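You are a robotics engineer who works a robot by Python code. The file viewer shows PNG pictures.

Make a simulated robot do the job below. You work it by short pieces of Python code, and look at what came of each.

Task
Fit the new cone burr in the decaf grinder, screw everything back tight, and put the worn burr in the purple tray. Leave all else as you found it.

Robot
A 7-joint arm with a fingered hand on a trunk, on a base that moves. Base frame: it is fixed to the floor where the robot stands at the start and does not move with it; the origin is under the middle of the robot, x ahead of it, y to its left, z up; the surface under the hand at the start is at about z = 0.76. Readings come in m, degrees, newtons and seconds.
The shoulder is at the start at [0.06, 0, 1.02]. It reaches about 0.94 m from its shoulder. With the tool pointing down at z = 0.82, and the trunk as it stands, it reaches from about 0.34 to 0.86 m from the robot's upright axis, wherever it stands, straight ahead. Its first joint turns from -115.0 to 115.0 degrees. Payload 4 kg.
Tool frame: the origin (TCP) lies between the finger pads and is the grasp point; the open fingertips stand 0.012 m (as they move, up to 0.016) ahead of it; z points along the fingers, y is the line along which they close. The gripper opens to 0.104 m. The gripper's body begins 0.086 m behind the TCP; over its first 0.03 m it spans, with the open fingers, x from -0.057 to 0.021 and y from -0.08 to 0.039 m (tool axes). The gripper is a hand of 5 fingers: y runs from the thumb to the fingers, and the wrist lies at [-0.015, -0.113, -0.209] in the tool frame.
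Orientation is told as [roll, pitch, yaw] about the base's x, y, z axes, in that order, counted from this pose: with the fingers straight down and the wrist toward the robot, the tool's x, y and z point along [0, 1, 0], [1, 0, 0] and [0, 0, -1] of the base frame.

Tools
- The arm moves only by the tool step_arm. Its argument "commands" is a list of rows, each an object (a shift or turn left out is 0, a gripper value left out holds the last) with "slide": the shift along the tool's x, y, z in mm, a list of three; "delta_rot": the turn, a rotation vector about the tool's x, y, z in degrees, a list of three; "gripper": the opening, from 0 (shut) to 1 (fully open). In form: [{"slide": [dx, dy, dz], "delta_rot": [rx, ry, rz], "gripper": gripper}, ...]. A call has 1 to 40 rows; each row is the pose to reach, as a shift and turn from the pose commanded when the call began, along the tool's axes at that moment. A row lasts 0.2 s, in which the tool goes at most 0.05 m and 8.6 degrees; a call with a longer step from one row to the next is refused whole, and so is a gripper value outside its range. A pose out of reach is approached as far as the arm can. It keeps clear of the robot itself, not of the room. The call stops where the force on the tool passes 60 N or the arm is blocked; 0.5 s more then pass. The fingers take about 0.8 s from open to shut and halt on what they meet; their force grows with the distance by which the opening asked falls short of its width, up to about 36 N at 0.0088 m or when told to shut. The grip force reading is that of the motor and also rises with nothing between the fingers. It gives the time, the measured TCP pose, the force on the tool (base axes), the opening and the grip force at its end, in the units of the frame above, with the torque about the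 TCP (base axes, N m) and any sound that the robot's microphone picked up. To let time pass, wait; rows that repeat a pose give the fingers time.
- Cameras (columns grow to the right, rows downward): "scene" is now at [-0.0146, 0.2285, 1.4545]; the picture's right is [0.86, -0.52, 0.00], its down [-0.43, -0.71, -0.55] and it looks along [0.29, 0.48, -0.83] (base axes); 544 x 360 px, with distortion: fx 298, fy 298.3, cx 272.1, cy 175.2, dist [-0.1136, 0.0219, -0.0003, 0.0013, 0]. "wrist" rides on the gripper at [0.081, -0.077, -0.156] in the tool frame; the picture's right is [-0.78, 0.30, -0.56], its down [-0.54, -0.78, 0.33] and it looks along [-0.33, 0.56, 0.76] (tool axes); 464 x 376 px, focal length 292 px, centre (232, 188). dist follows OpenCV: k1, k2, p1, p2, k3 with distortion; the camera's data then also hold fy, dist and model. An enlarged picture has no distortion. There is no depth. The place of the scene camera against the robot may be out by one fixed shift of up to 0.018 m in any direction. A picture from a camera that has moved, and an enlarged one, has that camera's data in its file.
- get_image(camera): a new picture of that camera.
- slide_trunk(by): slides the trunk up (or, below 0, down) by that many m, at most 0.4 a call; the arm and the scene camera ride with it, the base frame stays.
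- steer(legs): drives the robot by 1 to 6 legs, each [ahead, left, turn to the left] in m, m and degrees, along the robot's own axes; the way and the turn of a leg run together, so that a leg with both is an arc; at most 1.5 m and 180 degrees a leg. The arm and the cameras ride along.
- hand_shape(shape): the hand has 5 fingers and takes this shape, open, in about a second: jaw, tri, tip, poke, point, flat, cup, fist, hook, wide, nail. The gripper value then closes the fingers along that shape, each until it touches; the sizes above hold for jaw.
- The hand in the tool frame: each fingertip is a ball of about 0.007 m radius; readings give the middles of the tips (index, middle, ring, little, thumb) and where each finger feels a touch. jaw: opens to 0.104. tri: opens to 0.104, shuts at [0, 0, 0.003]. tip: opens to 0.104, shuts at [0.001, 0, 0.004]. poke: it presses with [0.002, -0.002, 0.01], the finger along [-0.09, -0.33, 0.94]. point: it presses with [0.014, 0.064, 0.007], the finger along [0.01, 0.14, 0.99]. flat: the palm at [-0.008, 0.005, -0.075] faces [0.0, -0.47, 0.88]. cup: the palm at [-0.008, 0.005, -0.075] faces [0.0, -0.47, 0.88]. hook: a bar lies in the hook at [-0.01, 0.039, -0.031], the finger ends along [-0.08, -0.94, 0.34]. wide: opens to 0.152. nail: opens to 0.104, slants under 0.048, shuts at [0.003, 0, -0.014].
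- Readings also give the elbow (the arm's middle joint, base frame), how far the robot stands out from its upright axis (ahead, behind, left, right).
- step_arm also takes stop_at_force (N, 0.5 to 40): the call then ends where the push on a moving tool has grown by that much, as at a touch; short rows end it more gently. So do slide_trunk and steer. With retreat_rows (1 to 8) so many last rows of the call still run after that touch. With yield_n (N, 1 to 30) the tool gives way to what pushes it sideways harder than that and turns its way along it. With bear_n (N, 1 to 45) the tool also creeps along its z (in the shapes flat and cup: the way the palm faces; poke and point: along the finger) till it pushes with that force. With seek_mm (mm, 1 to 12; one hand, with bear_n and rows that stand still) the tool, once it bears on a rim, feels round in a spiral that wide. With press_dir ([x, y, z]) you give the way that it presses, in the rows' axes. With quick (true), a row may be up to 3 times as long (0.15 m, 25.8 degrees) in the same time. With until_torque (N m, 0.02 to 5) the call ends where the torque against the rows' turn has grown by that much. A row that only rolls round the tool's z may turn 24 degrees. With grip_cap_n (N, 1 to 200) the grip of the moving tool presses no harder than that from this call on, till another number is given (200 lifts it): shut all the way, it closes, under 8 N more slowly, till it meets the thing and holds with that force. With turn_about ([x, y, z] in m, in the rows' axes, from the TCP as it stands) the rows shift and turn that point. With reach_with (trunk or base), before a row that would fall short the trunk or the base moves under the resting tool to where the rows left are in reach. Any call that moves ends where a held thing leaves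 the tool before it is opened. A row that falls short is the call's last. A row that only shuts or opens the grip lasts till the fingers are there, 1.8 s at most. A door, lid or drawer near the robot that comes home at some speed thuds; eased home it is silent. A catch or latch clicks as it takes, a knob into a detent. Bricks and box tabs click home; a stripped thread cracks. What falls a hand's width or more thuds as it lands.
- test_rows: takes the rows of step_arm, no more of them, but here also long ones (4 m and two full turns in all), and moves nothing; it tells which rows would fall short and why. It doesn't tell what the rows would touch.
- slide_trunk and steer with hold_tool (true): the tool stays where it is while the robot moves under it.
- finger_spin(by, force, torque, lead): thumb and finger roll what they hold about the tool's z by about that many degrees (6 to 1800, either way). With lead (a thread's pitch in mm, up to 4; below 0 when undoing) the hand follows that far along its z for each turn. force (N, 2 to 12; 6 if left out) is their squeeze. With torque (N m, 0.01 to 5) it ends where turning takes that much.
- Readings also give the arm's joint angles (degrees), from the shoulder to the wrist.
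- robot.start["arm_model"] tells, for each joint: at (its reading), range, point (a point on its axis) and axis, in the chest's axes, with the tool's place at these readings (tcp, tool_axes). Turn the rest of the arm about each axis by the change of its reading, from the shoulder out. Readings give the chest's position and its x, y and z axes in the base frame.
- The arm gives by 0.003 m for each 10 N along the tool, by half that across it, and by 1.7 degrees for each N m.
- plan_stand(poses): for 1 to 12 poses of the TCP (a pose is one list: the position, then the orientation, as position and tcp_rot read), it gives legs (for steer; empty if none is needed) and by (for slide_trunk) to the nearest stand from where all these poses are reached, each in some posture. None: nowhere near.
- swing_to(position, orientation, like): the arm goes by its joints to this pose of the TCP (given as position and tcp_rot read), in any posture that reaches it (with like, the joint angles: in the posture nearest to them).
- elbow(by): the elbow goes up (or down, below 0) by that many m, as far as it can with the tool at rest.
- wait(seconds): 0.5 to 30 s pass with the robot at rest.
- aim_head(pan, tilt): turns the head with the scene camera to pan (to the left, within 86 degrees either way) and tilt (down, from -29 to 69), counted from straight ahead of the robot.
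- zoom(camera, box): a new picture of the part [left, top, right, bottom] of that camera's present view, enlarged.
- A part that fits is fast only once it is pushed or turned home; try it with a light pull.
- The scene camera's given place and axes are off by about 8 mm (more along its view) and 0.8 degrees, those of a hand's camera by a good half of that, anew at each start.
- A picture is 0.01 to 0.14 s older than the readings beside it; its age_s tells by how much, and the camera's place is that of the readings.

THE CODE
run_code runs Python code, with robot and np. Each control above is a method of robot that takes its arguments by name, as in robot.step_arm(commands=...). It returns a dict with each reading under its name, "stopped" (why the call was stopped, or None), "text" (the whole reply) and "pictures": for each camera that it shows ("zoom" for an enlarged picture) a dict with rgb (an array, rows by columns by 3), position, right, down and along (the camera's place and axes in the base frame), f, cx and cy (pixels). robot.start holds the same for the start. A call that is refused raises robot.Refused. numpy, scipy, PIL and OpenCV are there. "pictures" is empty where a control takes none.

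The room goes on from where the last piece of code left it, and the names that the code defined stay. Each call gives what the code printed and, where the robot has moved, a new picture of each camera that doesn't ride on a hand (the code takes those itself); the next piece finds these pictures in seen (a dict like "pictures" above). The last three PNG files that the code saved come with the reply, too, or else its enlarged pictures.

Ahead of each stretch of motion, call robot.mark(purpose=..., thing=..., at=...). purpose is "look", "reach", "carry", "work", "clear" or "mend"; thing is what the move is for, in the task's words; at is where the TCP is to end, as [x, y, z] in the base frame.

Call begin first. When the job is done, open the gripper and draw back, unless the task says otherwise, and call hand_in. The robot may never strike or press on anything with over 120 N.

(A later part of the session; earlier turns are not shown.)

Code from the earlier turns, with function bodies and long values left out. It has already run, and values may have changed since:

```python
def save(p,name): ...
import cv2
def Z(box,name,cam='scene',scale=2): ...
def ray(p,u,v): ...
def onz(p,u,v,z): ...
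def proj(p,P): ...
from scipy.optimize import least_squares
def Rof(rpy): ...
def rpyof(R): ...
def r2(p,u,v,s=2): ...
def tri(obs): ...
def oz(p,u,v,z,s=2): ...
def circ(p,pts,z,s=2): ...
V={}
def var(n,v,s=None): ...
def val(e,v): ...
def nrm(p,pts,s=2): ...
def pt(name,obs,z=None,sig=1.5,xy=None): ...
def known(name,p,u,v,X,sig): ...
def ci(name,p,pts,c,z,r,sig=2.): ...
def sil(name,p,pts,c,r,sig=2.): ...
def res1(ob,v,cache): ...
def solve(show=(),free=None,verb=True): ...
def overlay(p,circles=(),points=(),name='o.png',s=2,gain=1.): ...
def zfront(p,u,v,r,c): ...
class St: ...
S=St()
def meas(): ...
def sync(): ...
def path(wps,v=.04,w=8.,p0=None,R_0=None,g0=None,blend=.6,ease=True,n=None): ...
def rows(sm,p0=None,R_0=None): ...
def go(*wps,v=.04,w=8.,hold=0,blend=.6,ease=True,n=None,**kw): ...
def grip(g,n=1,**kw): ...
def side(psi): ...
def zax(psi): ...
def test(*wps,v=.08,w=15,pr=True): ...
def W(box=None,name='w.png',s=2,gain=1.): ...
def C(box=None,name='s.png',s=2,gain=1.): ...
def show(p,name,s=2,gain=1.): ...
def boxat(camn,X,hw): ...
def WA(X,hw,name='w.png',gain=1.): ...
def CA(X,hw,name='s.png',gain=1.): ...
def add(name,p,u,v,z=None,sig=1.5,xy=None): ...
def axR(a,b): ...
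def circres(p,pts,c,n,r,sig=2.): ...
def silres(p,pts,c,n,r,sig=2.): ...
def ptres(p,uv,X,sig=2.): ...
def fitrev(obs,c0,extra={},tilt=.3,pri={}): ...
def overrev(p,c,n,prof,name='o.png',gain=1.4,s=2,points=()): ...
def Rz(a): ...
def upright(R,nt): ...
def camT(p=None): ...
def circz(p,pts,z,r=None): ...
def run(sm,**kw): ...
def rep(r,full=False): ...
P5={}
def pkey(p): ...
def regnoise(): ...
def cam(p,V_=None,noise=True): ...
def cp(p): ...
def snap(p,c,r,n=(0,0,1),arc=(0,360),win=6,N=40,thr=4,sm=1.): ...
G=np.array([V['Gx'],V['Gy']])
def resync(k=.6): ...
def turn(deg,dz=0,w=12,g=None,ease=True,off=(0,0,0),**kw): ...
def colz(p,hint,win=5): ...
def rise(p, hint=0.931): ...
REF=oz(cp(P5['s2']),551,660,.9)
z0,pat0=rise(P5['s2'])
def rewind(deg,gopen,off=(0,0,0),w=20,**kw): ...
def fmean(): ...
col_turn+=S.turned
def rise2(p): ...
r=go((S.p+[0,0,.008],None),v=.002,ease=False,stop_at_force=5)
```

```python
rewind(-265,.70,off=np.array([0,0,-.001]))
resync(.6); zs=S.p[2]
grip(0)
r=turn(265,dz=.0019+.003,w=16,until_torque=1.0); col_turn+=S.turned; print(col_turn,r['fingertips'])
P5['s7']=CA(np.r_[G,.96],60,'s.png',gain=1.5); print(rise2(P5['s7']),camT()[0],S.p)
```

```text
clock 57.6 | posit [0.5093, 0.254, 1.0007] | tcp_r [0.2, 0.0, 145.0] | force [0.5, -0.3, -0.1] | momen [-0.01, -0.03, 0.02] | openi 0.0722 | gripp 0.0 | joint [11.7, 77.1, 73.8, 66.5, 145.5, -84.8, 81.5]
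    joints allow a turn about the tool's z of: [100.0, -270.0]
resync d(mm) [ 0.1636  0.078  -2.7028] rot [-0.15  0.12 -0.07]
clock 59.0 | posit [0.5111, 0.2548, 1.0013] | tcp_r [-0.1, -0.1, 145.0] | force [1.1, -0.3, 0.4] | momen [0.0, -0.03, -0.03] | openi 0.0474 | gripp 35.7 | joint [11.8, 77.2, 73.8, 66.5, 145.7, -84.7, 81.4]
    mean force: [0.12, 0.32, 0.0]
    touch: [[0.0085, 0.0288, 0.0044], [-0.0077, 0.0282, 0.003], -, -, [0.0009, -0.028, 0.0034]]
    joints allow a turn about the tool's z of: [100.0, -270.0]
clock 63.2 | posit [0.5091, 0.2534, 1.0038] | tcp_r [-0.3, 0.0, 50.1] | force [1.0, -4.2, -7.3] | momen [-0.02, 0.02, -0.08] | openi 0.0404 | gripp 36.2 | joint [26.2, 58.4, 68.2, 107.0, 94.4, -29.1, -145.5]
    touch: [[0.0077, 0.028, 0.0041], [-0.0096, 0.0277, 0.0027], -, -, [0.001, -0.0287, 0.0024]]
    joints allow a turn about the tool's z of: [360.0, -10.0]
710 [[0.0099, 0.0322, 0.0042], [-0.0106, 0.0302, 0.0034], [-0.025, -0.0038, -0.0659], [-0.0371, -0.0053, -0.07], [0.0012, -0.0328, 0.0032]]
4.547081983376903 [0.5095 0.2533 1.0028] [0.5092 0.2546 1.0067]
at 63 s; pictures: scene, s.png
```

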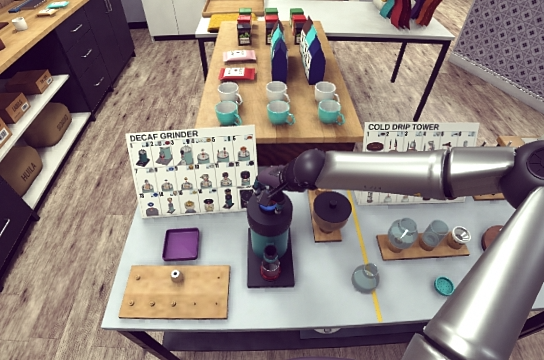

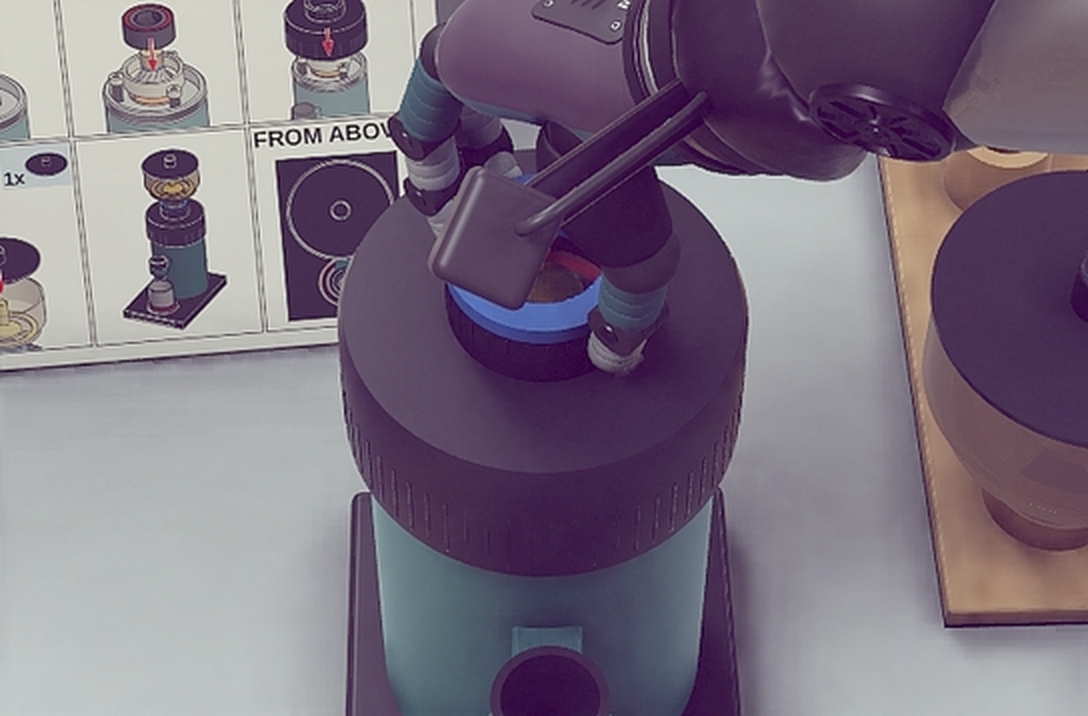

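```python
def stroke_undo():
    global col_turn
    rewind(-265,.70,off=np.array([0,0,-.0028]))
    resync(.5)
    grip(0)
    r=turn(265,dz=.0016+.003,w=16,until_torque=1.0); col_turn+=S.turned
    p=CA(np.r_[G,.96],60,'s.png',gain=1.5); print(col_turn,'rise',rise2(p),camT()[0],S.p); return r
r=stroke_undo()
```

```text
clock 68.4 | posit [0.509, 0.2564, 1.0035] | tcp_r [0.0, -0.1, 145.1] | force [0.6, -0.3, 0.7] | momen [-0.01, -0.02, 0.05] | openi 0.0733 | gripp 0.1 | joint [11.9, 77.2, 74.6, 66.7, 145.2, -85.0, 81.9]
    joints allow a turn about the tool's z of: [100.0, -270.0]
resync d(mm) [ 0.3537  1.3512 -0.3832] rot [ 0.26 -0.01  0.04]
clock 69.8 | posit [0.5089, 0.2561, 1.0036] | tcp_r [0.1, -0.1, 145.2] | force [-1.3, -0.1, 0.3] | momen [0.0, 0.0, -0.02] | openi 0.0543 | gripp 30.8 | joint [11.8, 77.2, 74.5, 66.5, 145.2, -85.2, 81.9]
    mean force: [-0.44, 0.09, 0.01]
    touch: [[0.0066, 0.0277, 0.004], [-0.0057, 0.0279, 0.0038], -, -, [0.0003, -0.0292, 0.0027]]
    joints allow a turn about the tool's z of: [100.0, -270.0]
clock 74.0 | posit [0.5102, 0.2539, 1.0059] | tcp_r [-0.1, -0.1, 50.2] | force [0.0, -1.6, -6.8] | momen [-0.06, 0.03, -0.09] | openi 0.0404 | gripp 36.2 | joint [25.7, 56.8, 66.8, 106.9, 96.8, -27.5, -146.7]
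    touch: [[0.0072, 0.0278, 0.0041], [-0.0088, 0.0263, 0.0042], -, -, [0.0024, -0.0299, 0.0031]]
    joints allow a turn about the tool's z of: [360.0, -10.0]
975 rise 5.737266728751634 [0.5082 0.2536 1.0056] [0.5094 0.2553 1.0083]
at 74 s; pictures: scene, s.png
```

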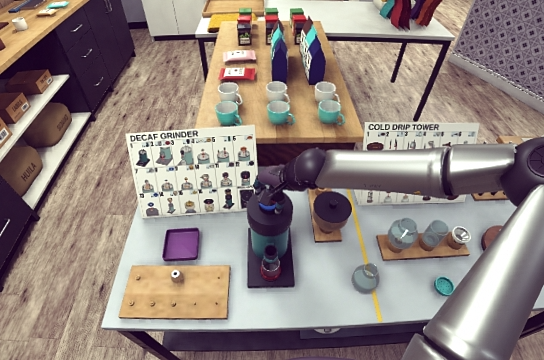

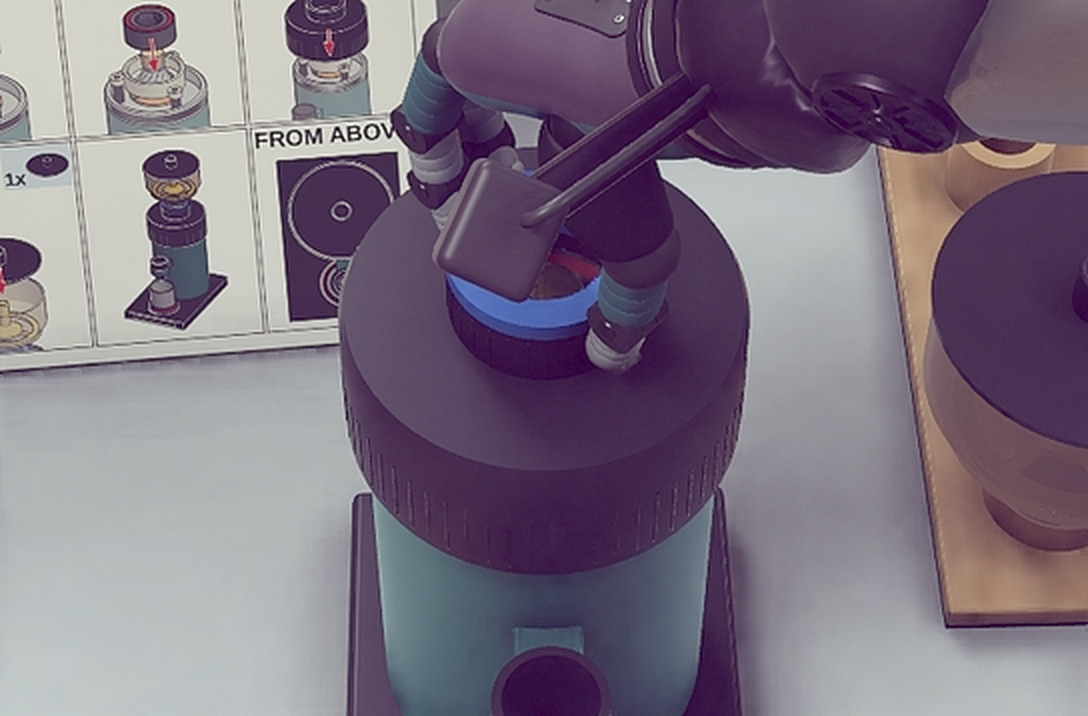

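```python
r=stroke_undo()
```

```text
clock 79.3 | posit [0.5106, 0.254, 1.0055] | tcp_r [0.1, 0.0, 145.1] | force [-0.3, -0.8, -0.6] | momen [0.01, 0.01, -0.02] | openi 0.0736 | gripp 0.0 | joint [12.0, 78.0, 75.7, 66.5, 143.8, -85.6, 82.5]
    joints allow a turn about the tool's z of: [100.0, -270.0]
resync d(mm) [ 0.9049 -1.1851 -0.5656] rot [-0.12 -0.07  0.05]
clock 80.7 | posit [0.5105, 0.2538, 1.0054] | tcp_r [0.0, 0.0, 144.8] | force [-0.4, 0.8, 0.3] | momen [0.01, 0.0, 0.02] | openi 0.0541 | gripp 31.7 | joint [12.1, 78.0, 75.7, 66.7, 143.9, -85.3, 82.7]
    mean force: [-0.22, 0.28, -0.09]
    touch: [[0.0067, 0.0278, 0.0044], [-0.0074, 0.0276, 0.0044], -, -, [-0.0007, -0.0284, 0.0027]]
    joints allow a turn about the tool's z of: [100.0, -270.0]
clock 84.8 | posit [0.5099, 0.2543, 1.0091] | tcp_r [-0.2, 0.0, 50.1] | force [0.0, -0.2, -2.9] | momen [-0.04, -0.04, 0.03] | openi 0.0413 | gripp 35.9 | joint [26.0, 57.1, 67.9, 106.7, 97.2, -28.6, -147.3]
    touch: [[0.0078, 0.0277, 0.004], [-0.0071, 0.0276, 0.0037], -, -, [0.0008, -0.0283, 0.0027]]
    joints allow a turn about the tool's z of: [360.0, -10.0]
1240 rise 9.64172309037859 [0.5081 0.2539 1.008 ] [0.5098 0.2547 1.0098]
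at 85 s; pictures: scene, s.png
```

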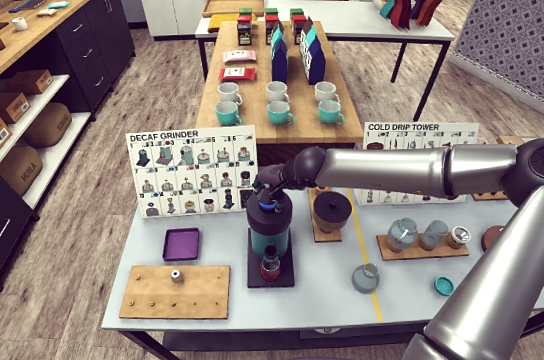

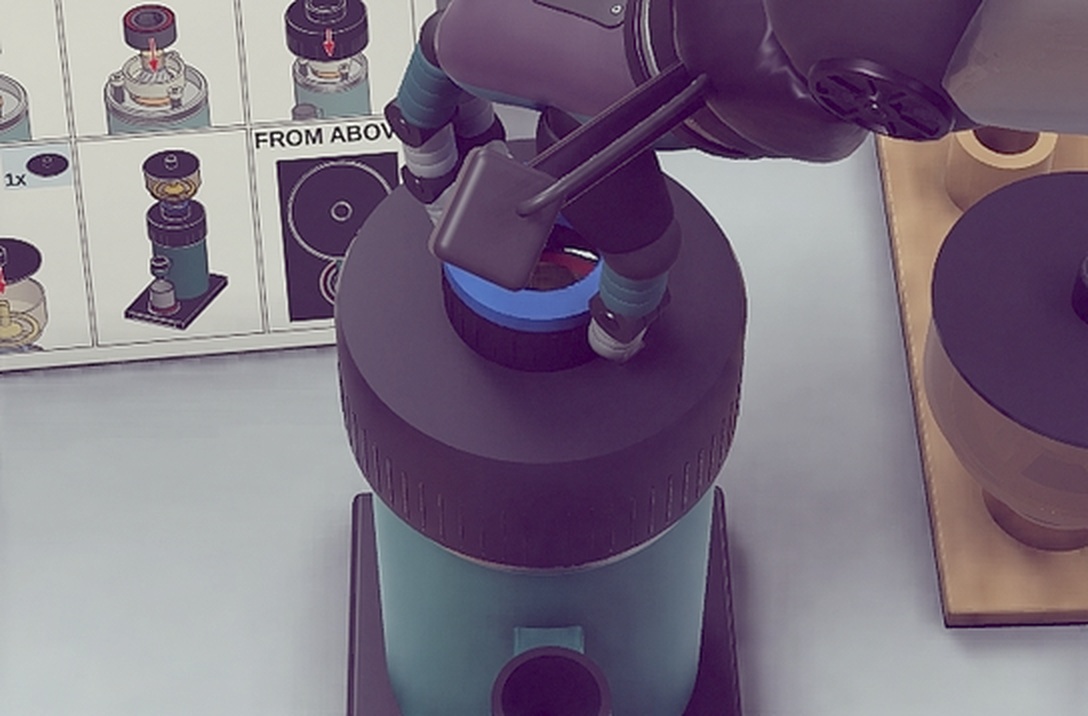

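```python
COL1=dict(p=S.p.copy(),R=S.R.copy(),r=S.log[-1],camT=camT())
P6={}
P6['s']=C([235,215,415,334],'s.png',gain=1.2)
P6['s2']=C([120,190,300,309],'s2.png',gain=1.2)
P6['w']=WA(np.r_[G,.99],130,'w2.png',gain=1.6)
```

```text
at 85 s; pictures: s.png, s2.png, w2.png
```

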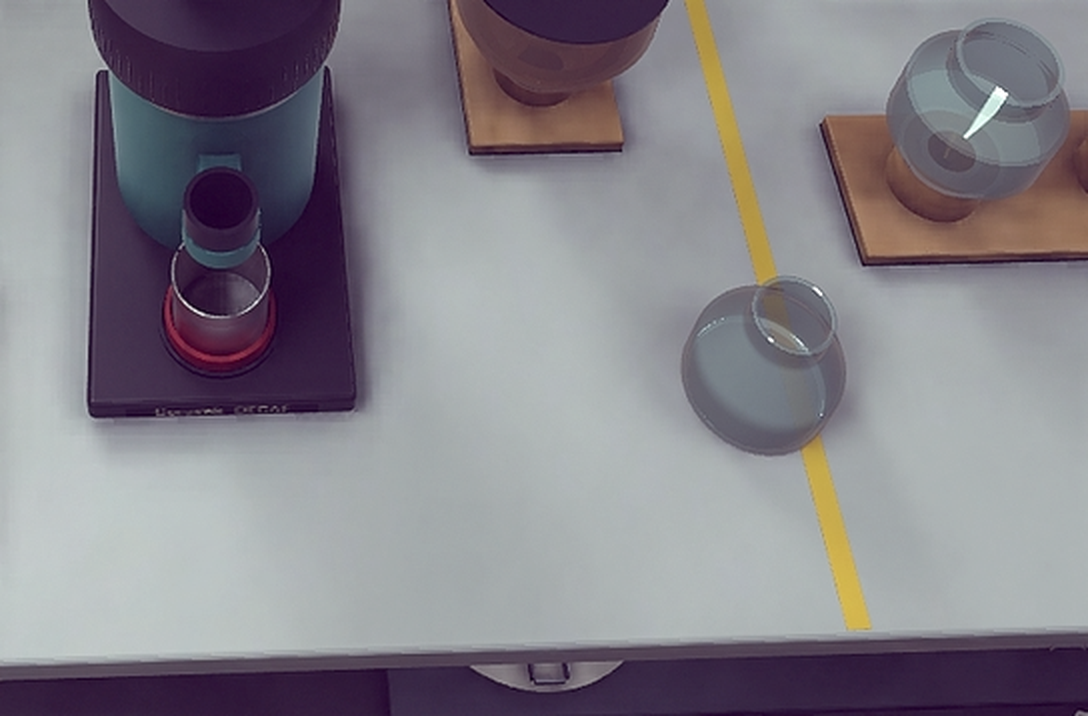

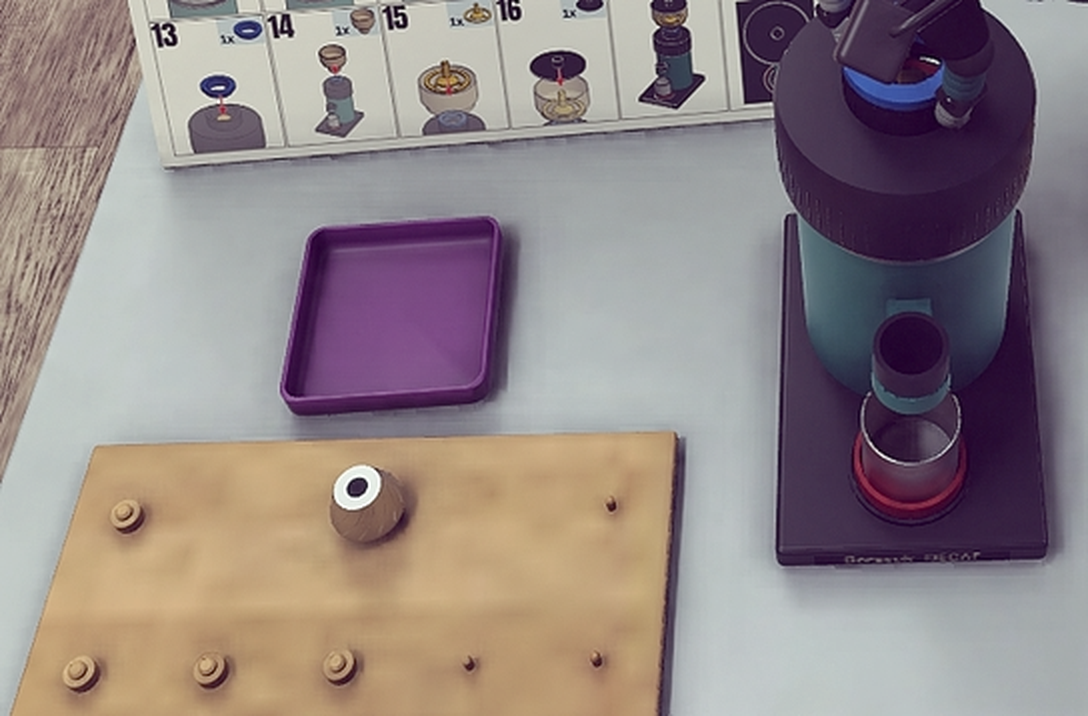

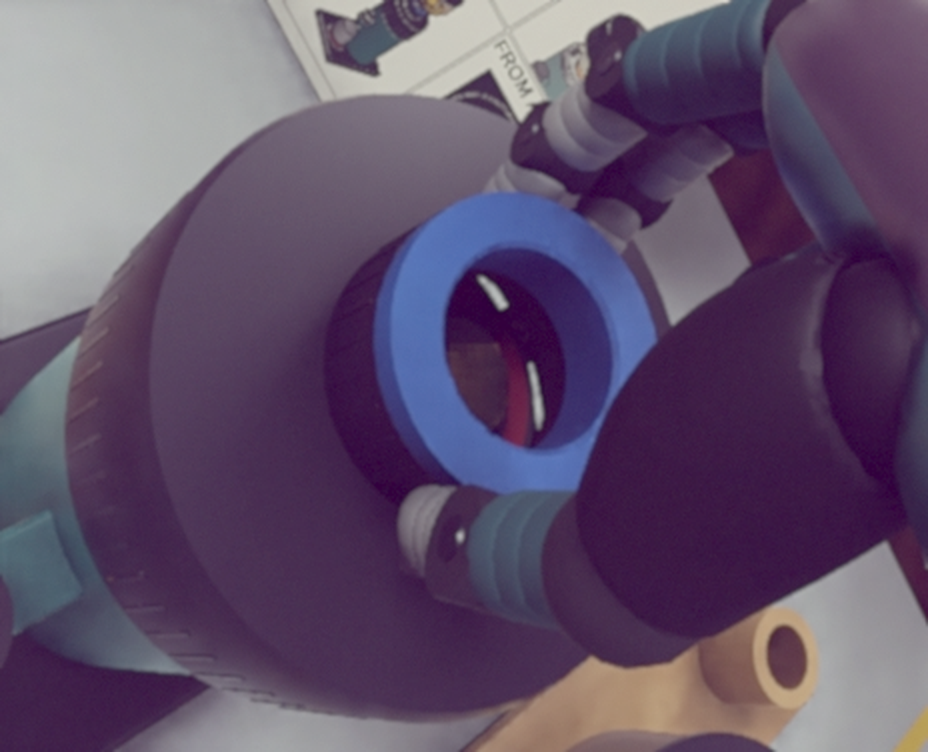

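```python
q=cp(P6['s'])
for n,(u,v) in dict(baseFR=(355,405),baseBR=(331,85),holdL=(470,153),holdR=(622,151),jugL=(683,370),jugF=(770,454),edge=(550,640),spot=(510,310),spot2=(515,400)).items(): print(n,oz(q,u,v,.76))
q=cp(P6['s2'])
for n,(u,v) in dict(card1=(167,168),card2=(770,121),trayc=(395,320),trayFR=(487,400),trayBR=(503,240),baseFL=(778,562),baseBL=(785,225)).items(): print(n,oz(q,u,v,.76))
CS=np.array([.455,.072])
zdown=S.p[2]-(.9299+.0096-.76)
wps=[(S.p+[0,0,.085],None),(np.r_[CS,S.p[2]+.075],[0,0,-10]),(np.r_[CS,zdown+.012],[0,0,-10])]
sm,t=test(*wps,v=.04,w=8); print(zdown)
```

```text
baseFR [0.3966 0.1591 0.76  ]
baseBR [0.5871 0.1987 0.76  ]
holdL [0.5565 0.1122 0.76  ]
holdR [0.5743 0.0245 0.76  ]
jugL [ 0.4474 -0.0107  0.76  ]
jugF [ 0.4106 -0.0549  0.76  ]
edge [0.301  0.0523 0.76  ]
spot [0.4641 0.0825 0.76  ]
spot2 [0.4147 0.0765 0.76  ]
card1 [0.5328 0.7185 0.76  ]
card2 [0.6352 0.3653 0.76  ]
trayc [0.461  0.5423 0.76  ]
trayFR [0.4241 0.4737 0.76  ]
trayBR [0.5224 0.4999 0.76  ]
baseFL [0.3663 0.295  0.76  ]
baseBL [0.5633 0.3384 0.76  ]
16 every row is in reach

0.830339553263403
at 85 s; pictures: scene
```

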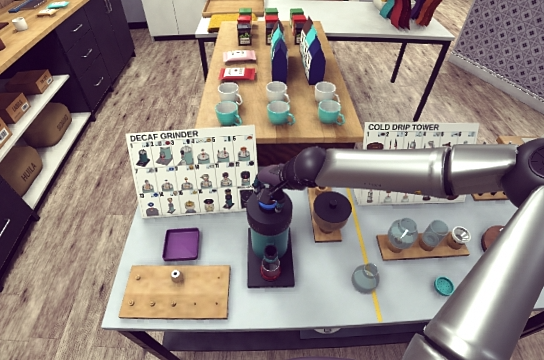

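```python
CS=np.array([.460,.085]); p=S.p.copy()
robot.mark(purpose='carry',thing='collar',at=list(np.r_[CS,zdown]))
wps=[(p+[0,0,.095],None),(np.r_[CS,p[2]+.085],[0,0,10]),(np.r_[CS,zdown+.014],[0,0,10])]
sm=path([(p+[0,0,.02],None)],v=.007,ease=False)+path(wps,v=.032,w=7,p0=p+[0,0,.02],blend=.55)
r=run(sm)
assert not r['stopped'] and 'out of reach' not in r['text']
r=go((np.r_[CS,zdown-.008],None),v=.003,ease=False,stop_at_force=4)
P7={}
P7['s']=CA(np.r_[G,.96],36,'s.png',gain=1.2)
P7['w']=W(gain=1.3)
```

```text
clock 90.1 | posit [0.4599, 0.086, 0.8429] | tcp_r [0.0, 0.0, 10.0] | force [-0.8, 0.7, -2.7] | momen [0.01, 0.0, -0.02] | openi 0.0409 | gripp 36.2 | joint [36.7, 72.1, 47.8, 124.9, 29.2, -47.9, -68.4]
    touch: [[0.0075, 0.0278, 0.0039], [-0.0062, 0.0286, 0.0044], -, -, [0.0005, -0.0275, 0.0027]]
    joints allow a turn about the tool's z of: [310.0, -230.0]
clock 92.0 | posit [0.4597, 0.0875, 0.8315] | tcp_r [0.0, -0.1, 10.0] | force [0.8, 0.1, -1.0] | momen [-0.02, -0.08, -0.02] | openi 0.0405 | gripp 35.5 | joint [35.9, 74.1, 46.6, 123.8, 27.1, -48.5, -67.6]
    touch: [[0.0081, 0.0273, 0.0033], [-0.0071, 0.0295, 0.0036], -, -, [-0.0002, -0.0281, 0.0027]]
    joints allow a turn about the tool's z of: [220.0, -230.0]
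    stopped in row 7: the force on the tool changed by as much as was asked; the commanded pose now lies on the row's line, as far along as the tool got
at 92 s; pictures: scene, s.png, w.png
```

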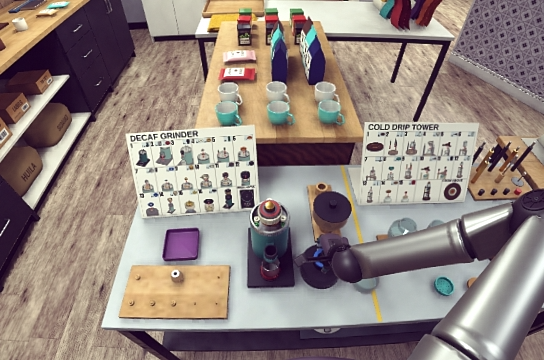

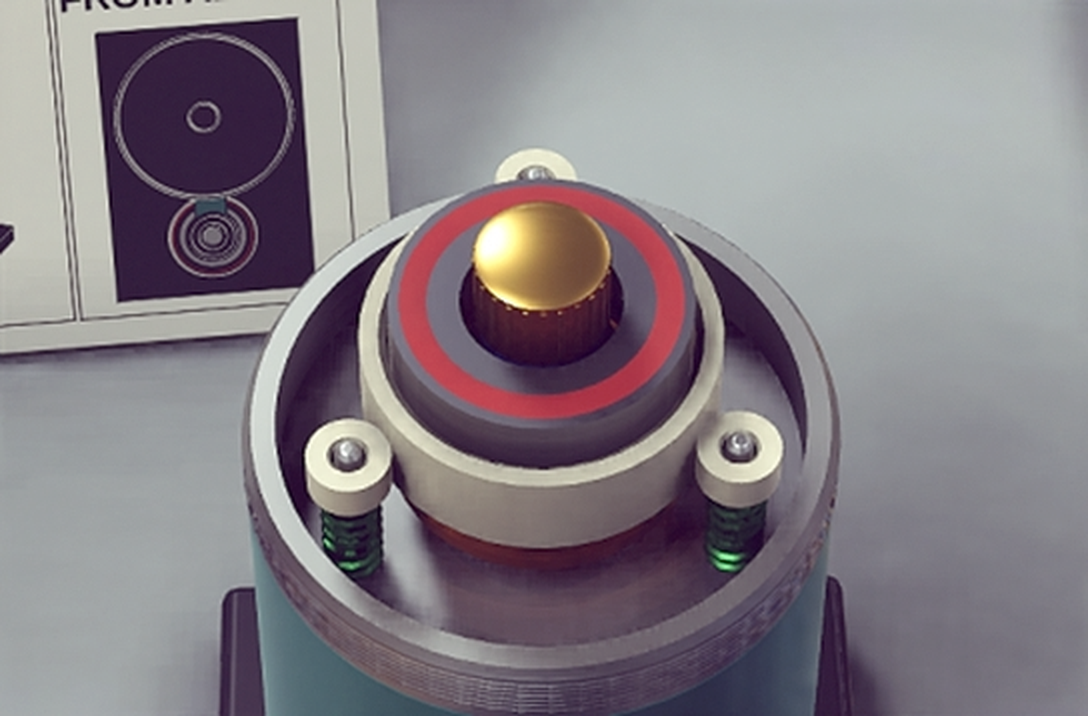

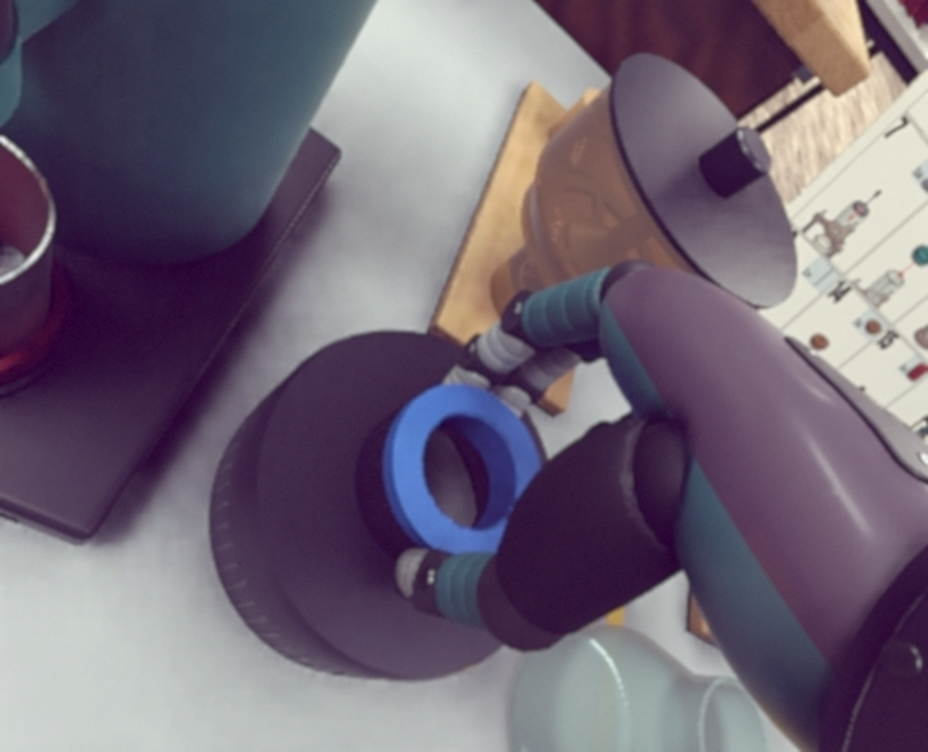

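```python
COL2=dict(p=S.p.copy(),R=S.R.copy(),r=S.log[-1],camT=camT()); print(S.r['elbow'])
p=P7['s']
def axc(p,pts,c=None):
    c=G if c is None else c
    s=least_squares(lambda x:circres(p,pts,np.r_[c,x[0]],np.array([0,0,1.]),x[1]),[.97,.02],x_scale=.001); return s.x,round(np.sqrt(np.mean(s.fun**2)),1)
for n,pts in dict(rim_in=[(275,410),(807,410),(540,645),(350,250)],rim_out=[(250,410),(832,410),(540,668)],ring_top=[(388,300),(696,300),(542,424),(542,180)],red=[(398,300),(686,300),(542,418),(542,186)],bore=[(459,300),(624,300),(542,366)],nut=[(473,257),(611,257),(542,202),(542,311)],car_top=[(359,330),(723,330),(542,486)]).items(): print(n,axc(p,pts))
print('car bottom',zfront(p,542,549,.034,G))
for z in (.965,.97,.975):
    E=np.array([oz(cp(p),u,v,z) for u,v in [(347,452),(738,444),(535,180)]]); d=E[:,:2]-G
    print(z,E[:,:2].mean(0)-G,np.linalg.norm(d,axis=1),np.degrees(np.arctan2(d[:,1],d[:,0])))
print(41/p['f']/2*.8)
```

```text
[0.3316, -0.1982, 1.2851]
rim_in (array([0.9438, 0.0505]), np.float64(2.4))
rim_out (array([0.9413, 0.0546]), np.float64(0.3))
ring_top (array([0.9779, 0.0276]), np.float64(0.9))
red (array([0.9778, 0.026 ]), np.float64(0.3))
bore (array([0.9782, 0.0149]), np.float64(0.3))
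nut (array([-885.7678,  657.8673]), np.float64(19.2))
car_top (array([0.9675, 0.0333]), np.float64(0.4))
car bottom 0.9481902168144669
0.965 [-0.0034 -0.0003] [0.0427 0.0419 0.037 ] [ 135.5414 -112.0753   12.7545]
0.97 [-0.0068 -0.0009] [0.0445 0.0436 0.0332] [ 139.3058 -116.0231   12.9917]
0.975 [-0.0103 -0.0016] [0.0465 0.0455 0.0294] [ 142.7609 -119.6572   13.291 ]
0.007432585542714707
at 92 s; pictures: none, as the robot has not moved
```

```python
def axc(p,pts,c=None,x0=(.97,.02)):
    c=G if c is None else c
    s=least_squares(lambda x:circres(p,pts,np.r_[c,x[0]],np.array([0,0,1.]),x[1]),x0,x_scale=.001,bounds=([x0[0]-.04,0],[x0[0]+.04,.1])); return s.x,round(np.sqrt(np.mean(s.fun**2)),1)
print('nut',axc(p,[(473,257),(611,257),(542,202),(542,311)],x0=(.99,.012)))
for z in (.958,.960,.962):
    E=np.array([oz(cp(p),u,v,z) for u,v in [(347,452),(738,444),(535,180)]]); d=E[:,:2]-G
    print(z,E[:,:2].mean(0)-G,np.linalg.norm(d,axis=1),np.degrees(np.arctan2(d[:,1],d[:,0])))
P7['s2']=C([245,195,295,228],'s.png',gain=1.3)
P7['card']=C([195,165,250,202],'s2.png',gain=1.)
```

```text
nut (array([0.9909, 0.0122]), np.float64(0.3))
0.958 [0.0015 0.0007] [0.0405 0.0399 0.0424] [ 129.7412 -106.0243   12.4946]
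0.96 [0.0001 0.0004] [0.0411 0.0404 0.0409] [ 131.4611 -107.8141   12.5619]
0.962 [-0.0013  0.0001] [0.0417 0.041  0.0393] [ 133.1311 -109.5557   12.6344]
at 92 s; pictures: s.png, s2.png
```

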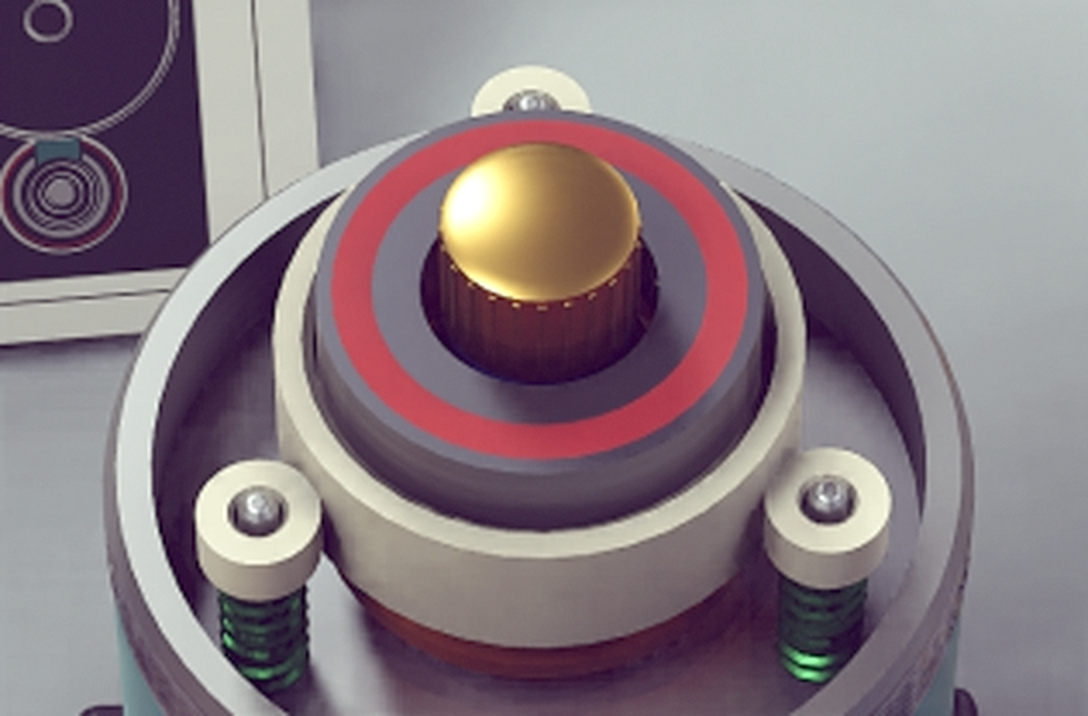

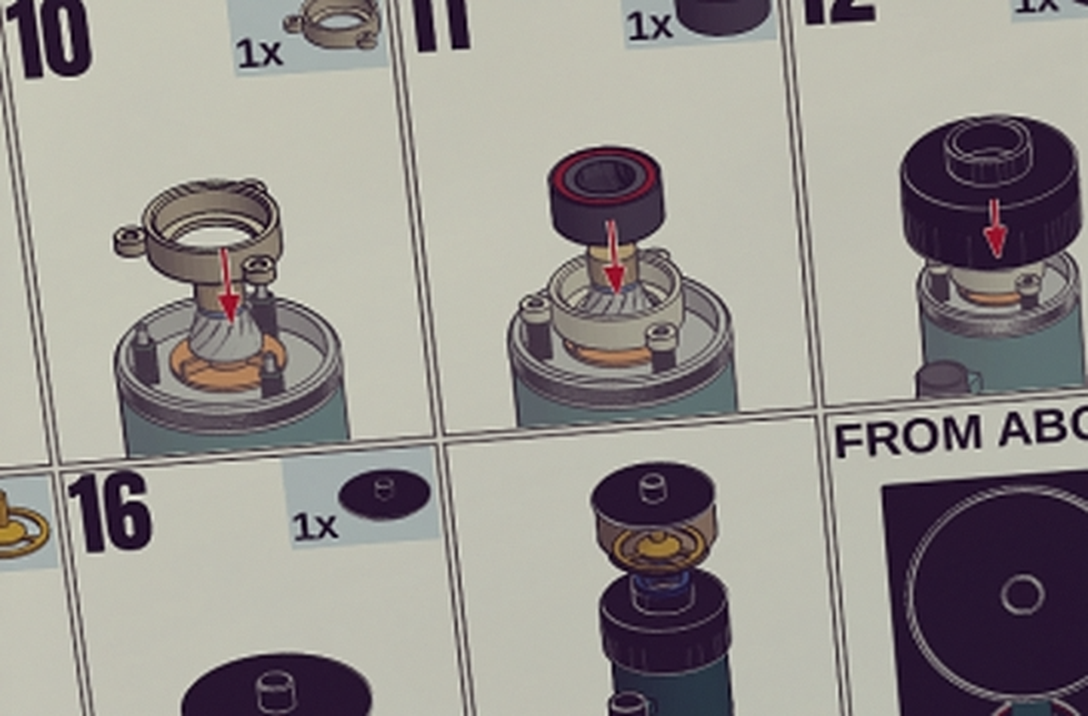

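```python
p=S.p.copy(); yc=-78
wps=[(p+[0,0,.07],None,.72),(np.array([.475,.14,1.04]),[0,0,-30],.8),(np.r_[G,1.035],[0,0,yc],.9)]
sm,t=test(*wps,(np.r_[G,.966],None),(np.r_[G,1.04],None),([.49,.415,1.04],None),([.49,.415,.778],None),v=.04,w=8); assert 'every row' in t
robot.mark(purpose='clear',thing='collar',at=list(wps[0][0]))
grip(.72)
robot.mark(purpose='reach',thing='burr carrier',at=list(np.r_[G,.966]))
go(*wps,v=.035,w=7.5,blend=.6)
r=rep(robot.hand_shape(shape='tip')); S.g=1.; print(r['fingertips'],r['elbow'])
resync()
P8={}
P8['w']=W(gain=1.3); P8['wz']=WA(np.r_[G,.96],90,'w2.png',gain=1.2)
P8['s']=CA(np.r_[G,1.02],55,'s.png',gain=1.3)
```

```text
27 every row is in reach

clock 93.4 | posit [0.4597, 0.0873, 0.8316] | tcp_r [0.0, 0.0, 10.0] | force [0.1, -0.4, -0.3] | momen [0.0, 0.03, 0.01] | openi 0.0749 | gripp 0.1 | joint [36.0, 74.1, 46.6, 123.8, 27.2, -48.4, -67.6]
    mean force: [0.15, 0.19, 0.31]
    joints allow a turn about the tool's z of: [220.0, -230.0]
clock 97.7 | posit [0.5094, 0.255, 1.0339] | tcp_r [-0.1, 0.1, -77.8] | force [0.0, -1.5, 0.1] | momen [-0.02, 0.05, 0.01] | openi 0.0945 | gripp 0.1 | joint [-9.6, 60.0, 57.4, 76.9, 110.3, -102.0, -30.5]
    joints allow a turn about the tool's z of: [230.0, -140.0]
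clock 98.6 | posit [0.5095, 0.255, 1.034] | tcp_r [-0.1, 0.1, -77.8] | force [0.4, 0.1, -0.2] | momen [0.01, 0.03, -0.03] | openi 0.0919 | gripp 0.0 | joint [-9.6, 60.0, 57.4, 76.9, 110.3, -102.0, -30.5]
[[-0.0006, 0.0581, 0.0019], [-0.0095, -0.0028, -0.0423], [-0.0251, -0.0067, -0.0548], [-0.0362, -0.0095, -0.0596], [-0.0003, -0.0595, 0.0025]] [0.3582, 0.051, 1.3653]
resync d(mm) [ 0.6484  0.5981 -1.383 ] rot [0.02 0.18 0.21]
at 100 s; pictures: scene, w.png, w2.png, s.png
```

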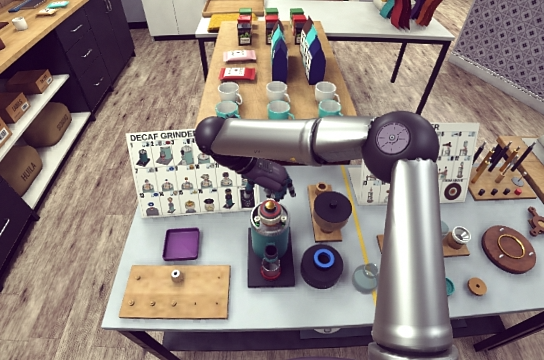

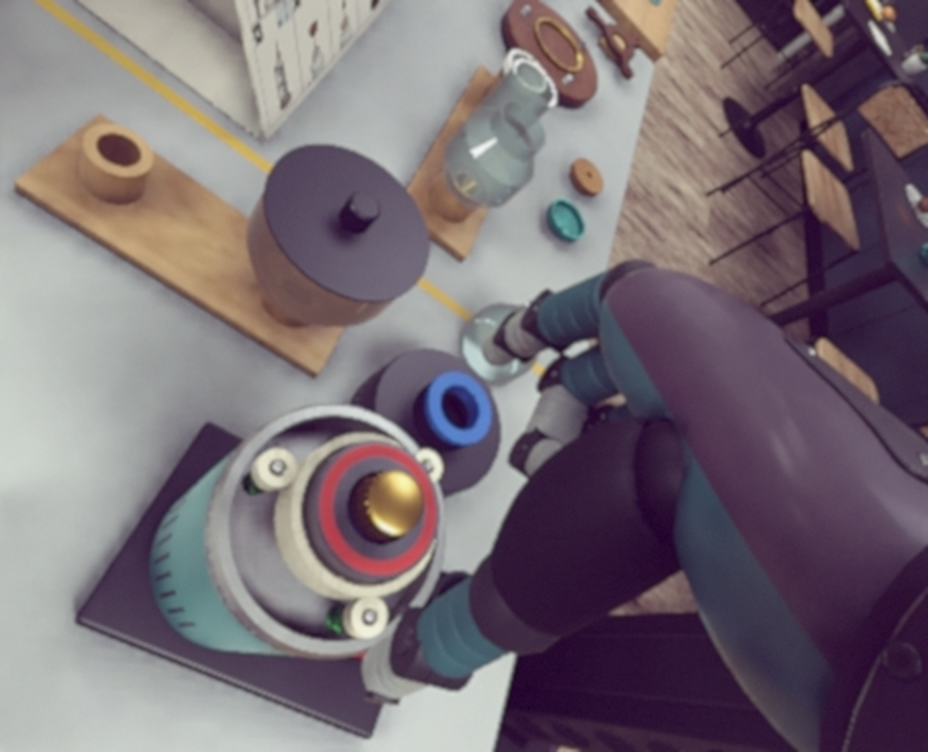

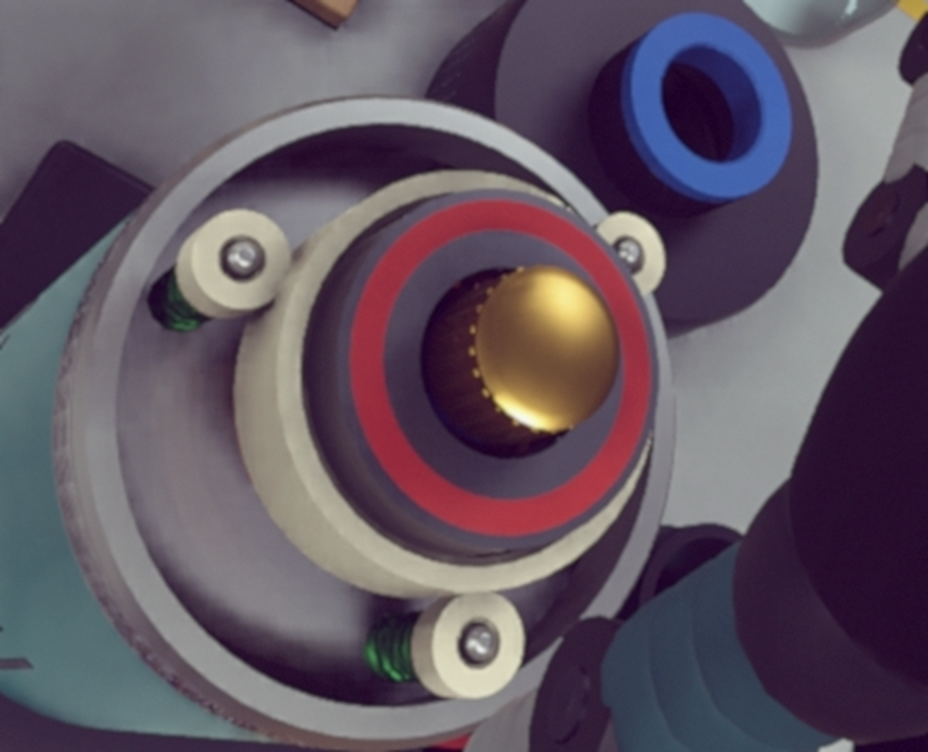

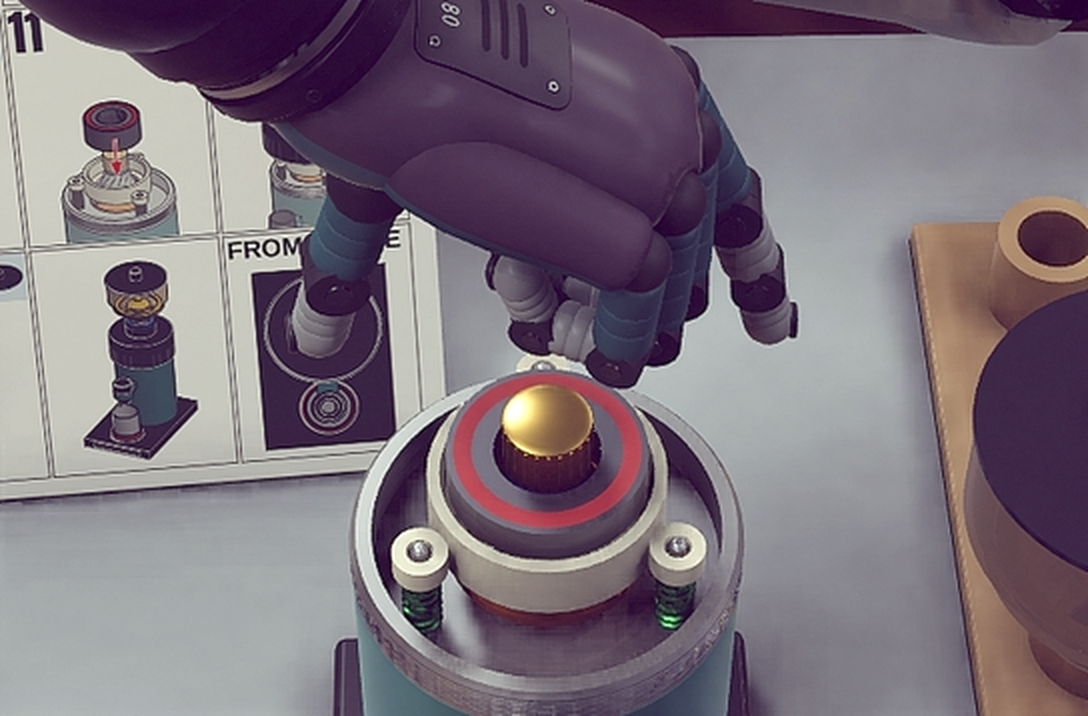

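```python
p=P8['wz']; ps=P7['s']; ps2=P8['s']
for n,v in dict(zred=.9778,rred=.026,rredi=.021,zrim=.943,rrimi=.0505,znut=.991,rnut=.0122,zcar=.9675,rcar=.0335,zpost=.963,RBx=G[0],RBy=G[1],CAx=G[0],CAy=G[1]).items(): var(n,v)
for pp,arc in ((p,(0,360)),(ps,(70,310)),(ps2,(60,320))):
    a=snap(pp,(*G,.9778),.026,arc=arc,win=4,N=24); ci('red',pp,a,'RB','zred','rred',4)
ci('rim',p,[(118,420),(160,240),(260,150),(380,124),(470,145),(160,575),(260,675),(370,707)],'G','zrim','rrimi',3)
ci('rim',ps,[(275,410),(807,410),(540,645),(350,250)],'G','zrim','rrimi',3)
ci('nut',p,[(475,345),(543,265),(620,345),(552,432)],'G','znut','rnut',3)
ci('nut',ps,[(473,257),(611,257),(542,202),(542,311)],'G','znut','rnut',2)
ci('car',p,[(274,370),(310,490),(400,573),(480,592),(460,170),(370,196)],'CA','zcar','rcar',3)
ci('car',ps,[(359,330),(723,330),(542,486)],'CA','zcar','rcar',2)
pt('po1',[(p,246,256),(P7['s2'],532,102)],'zpost',3); pt('po2',[(p,482,642),(P7['s2'],257,505),(ps2,420,547)],'zpost',3); pt('po3',[(p,628,251),(P7['s2'],829,491),(ps2,678,543)],'zpost',3)
for k in('po1','po2','po3'): V[k+'x'],V[k+'y']=G
add('tube',P8['w'],119,150,sig=2); add('hb1',P8['w'],16,184,sig=2.5); add('bl',P8['w'],78,617,'zbase',2.5)
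regnoise(); sd=solve(show=('w','z','r','G','RB','CA','po')); G=np.array([V['Gx'],V['Gy']])
Tp,TR=camT(P8['w']); Tp=Tp+[V[pkey(P8['w'])+str(i)] for i in range(3)]
for n,(u,v) in dict(DIP=(530,452),DIPlow=(510,460),PIP=(553,378),PIPlow=(538,385),mid=(525,425)).items():
    o,d=r2(cp(P8['w']),u,v); o=TR.T@(o-Tp); d=TR.T@d
    print(n,o+d*(-.0105-o[0])/d[0])
print(Tp,S.p)
```

```text
cost 81.1 bad [('fl', 's', 2.1), ('rim', 's', 2.2)]
wt0=0.0002(0.9)  wr0=0.0040(2.7)  wt1=0.0020(0.9)  wr1=0.0038(2.9)  wt2=-0.0042(1.2)  wr2=-0.0004(2.6)  zb=0.7714(3.2)  zt=0.7600(2.0)  zbase=0.7767(1.8)  zpeg=0.7818(3.7)  zpin=0.7780(3.9)  Gx=0.5089(0.7)  Gy=0.2544(0.8)  zcb=0.9295(1.0)  rcb=0.0624(0.5)  zct=0.9816(0.8)  rct=0.0592(0.3)  zlid=1.1116(0.8)  rlid=0.0587(0.3)  rbody=0.0554(0.3)  zcup=0.8378(2.9)  rcup=0.0246(0.3)  zknob=1.1303(0.9)  zseal=1.0053(1.1)  rseal=0.0291(0.2)  rhop=0.0569(0.3)  ringx=0.6141(2.2)  ringy=0.0786(0.8)  zring=0.7881(2.5)  rringo=0.0261(0.3)  rringi=0.0187(0.3)  zst=1.0080(0.8)  rsi=0.0191(0.2)  zneck=0.9829(1.1)  rneck=0.0289(0.3)  zred=0.9781(1.1)  rred=0.0264(0.2)  rredi=-0.0134(0.0)  zrim=0.9405(1.4)  rrimi=0.0500(0.3)  znut=0.9901(1.1)  rnut=0.0123(0.2)  zcar=0.9666(1.3)  rcar=0.0334(0.2)  zpost=0.9601(1.2)  RBx=0.5086(0.7)  RBy=0.2541(0.8)  CAx=0.5090(0.8)  CAy=0.2543(0.9)  po1x=0.5491(0.8)  po1y=0.2629(0.9)  po2x=0.4814(0.8)  po2y=0.2847(0.9)  po3x=0.4968(0.8)  po3y=0.2153(0.8)
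DIP [-0.0105  0.011  -0.0204]
DIPlow [-0.0105  0.0107 -0.0102]
PIP [-0.0105  0.0409 -0.022 ]
PIPlow [-0.0105  0.0411 -0.014 ]
mid [-0.0105  0.024  -0.0131]
[0.5097 0.255  1.0336] [0.5092 0.2547 1.0342]
at 100 s; pictures: none, as the robot has not moved
```

```python
V.pop('rredi',None)
yc=-72.5; Rc_=Rof([0,0,yc]); CA_=np.array([V['CAx'],V['CAy']])
Pc=np.r_[CA_,.9662]+Rc_@[.001,0,0]
r=rep(robot.hand_shape(shape='tri')); S.g=1.
go((Pc+[0,0,.02],Rc_,.86),(Pc,Rc_,.86),v=.016,blend=.4)
resync(); print(S.r['fingertips'])
P8['wz2']=WA(np.r_[G,.96],110,'w2.png',gain=1.2)
P8['s2']=CA(np.r_[G,.97],40,'s.png',gain=1.3)
```

```text
clock 102.5 | posit [0.5095, 0.255, 1.034] | tcp_r [-0.1, 0.1, -77.8] | force [0.6, -0.1, -0.6] | momen [0.01, 0.03, 0.0] | openi 0.0937 | gripp 0.0 | joint [-9.6, 60.0, 57.4, 76.9, 110.3, -102.0, -30.5]
clock 104.3 | posit [0.5099, 0.256, 0.9682] | tcp_r [0.0, -0.2, -73.0] | force [-0.4, 0.4, 0.0] | momen [0.0, 0.01, 0.03] | openi 0.0909 | gripp 0.0 | joint [-10.5, 65.4, 54.1, 79.8, 104.9, -95.2, -29.3]
    joints allow a turn about the tool's z of: [240.0, -120.0]
resync d(mm) [-0.0047  0.8728  1.0395] rot [-0.14 -0.06 -0.54]
[[0.0079, 0.052, 0.0046], [-0.0092, 0.0509, 0.0027], [-0.0251, -0.0067, -0.0548], [-0.0362, -0.0081, -0.062], [0.0003, -0.0528, 0.0032]]
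at 104 s; pictures: scene, w2.png, s.png
```

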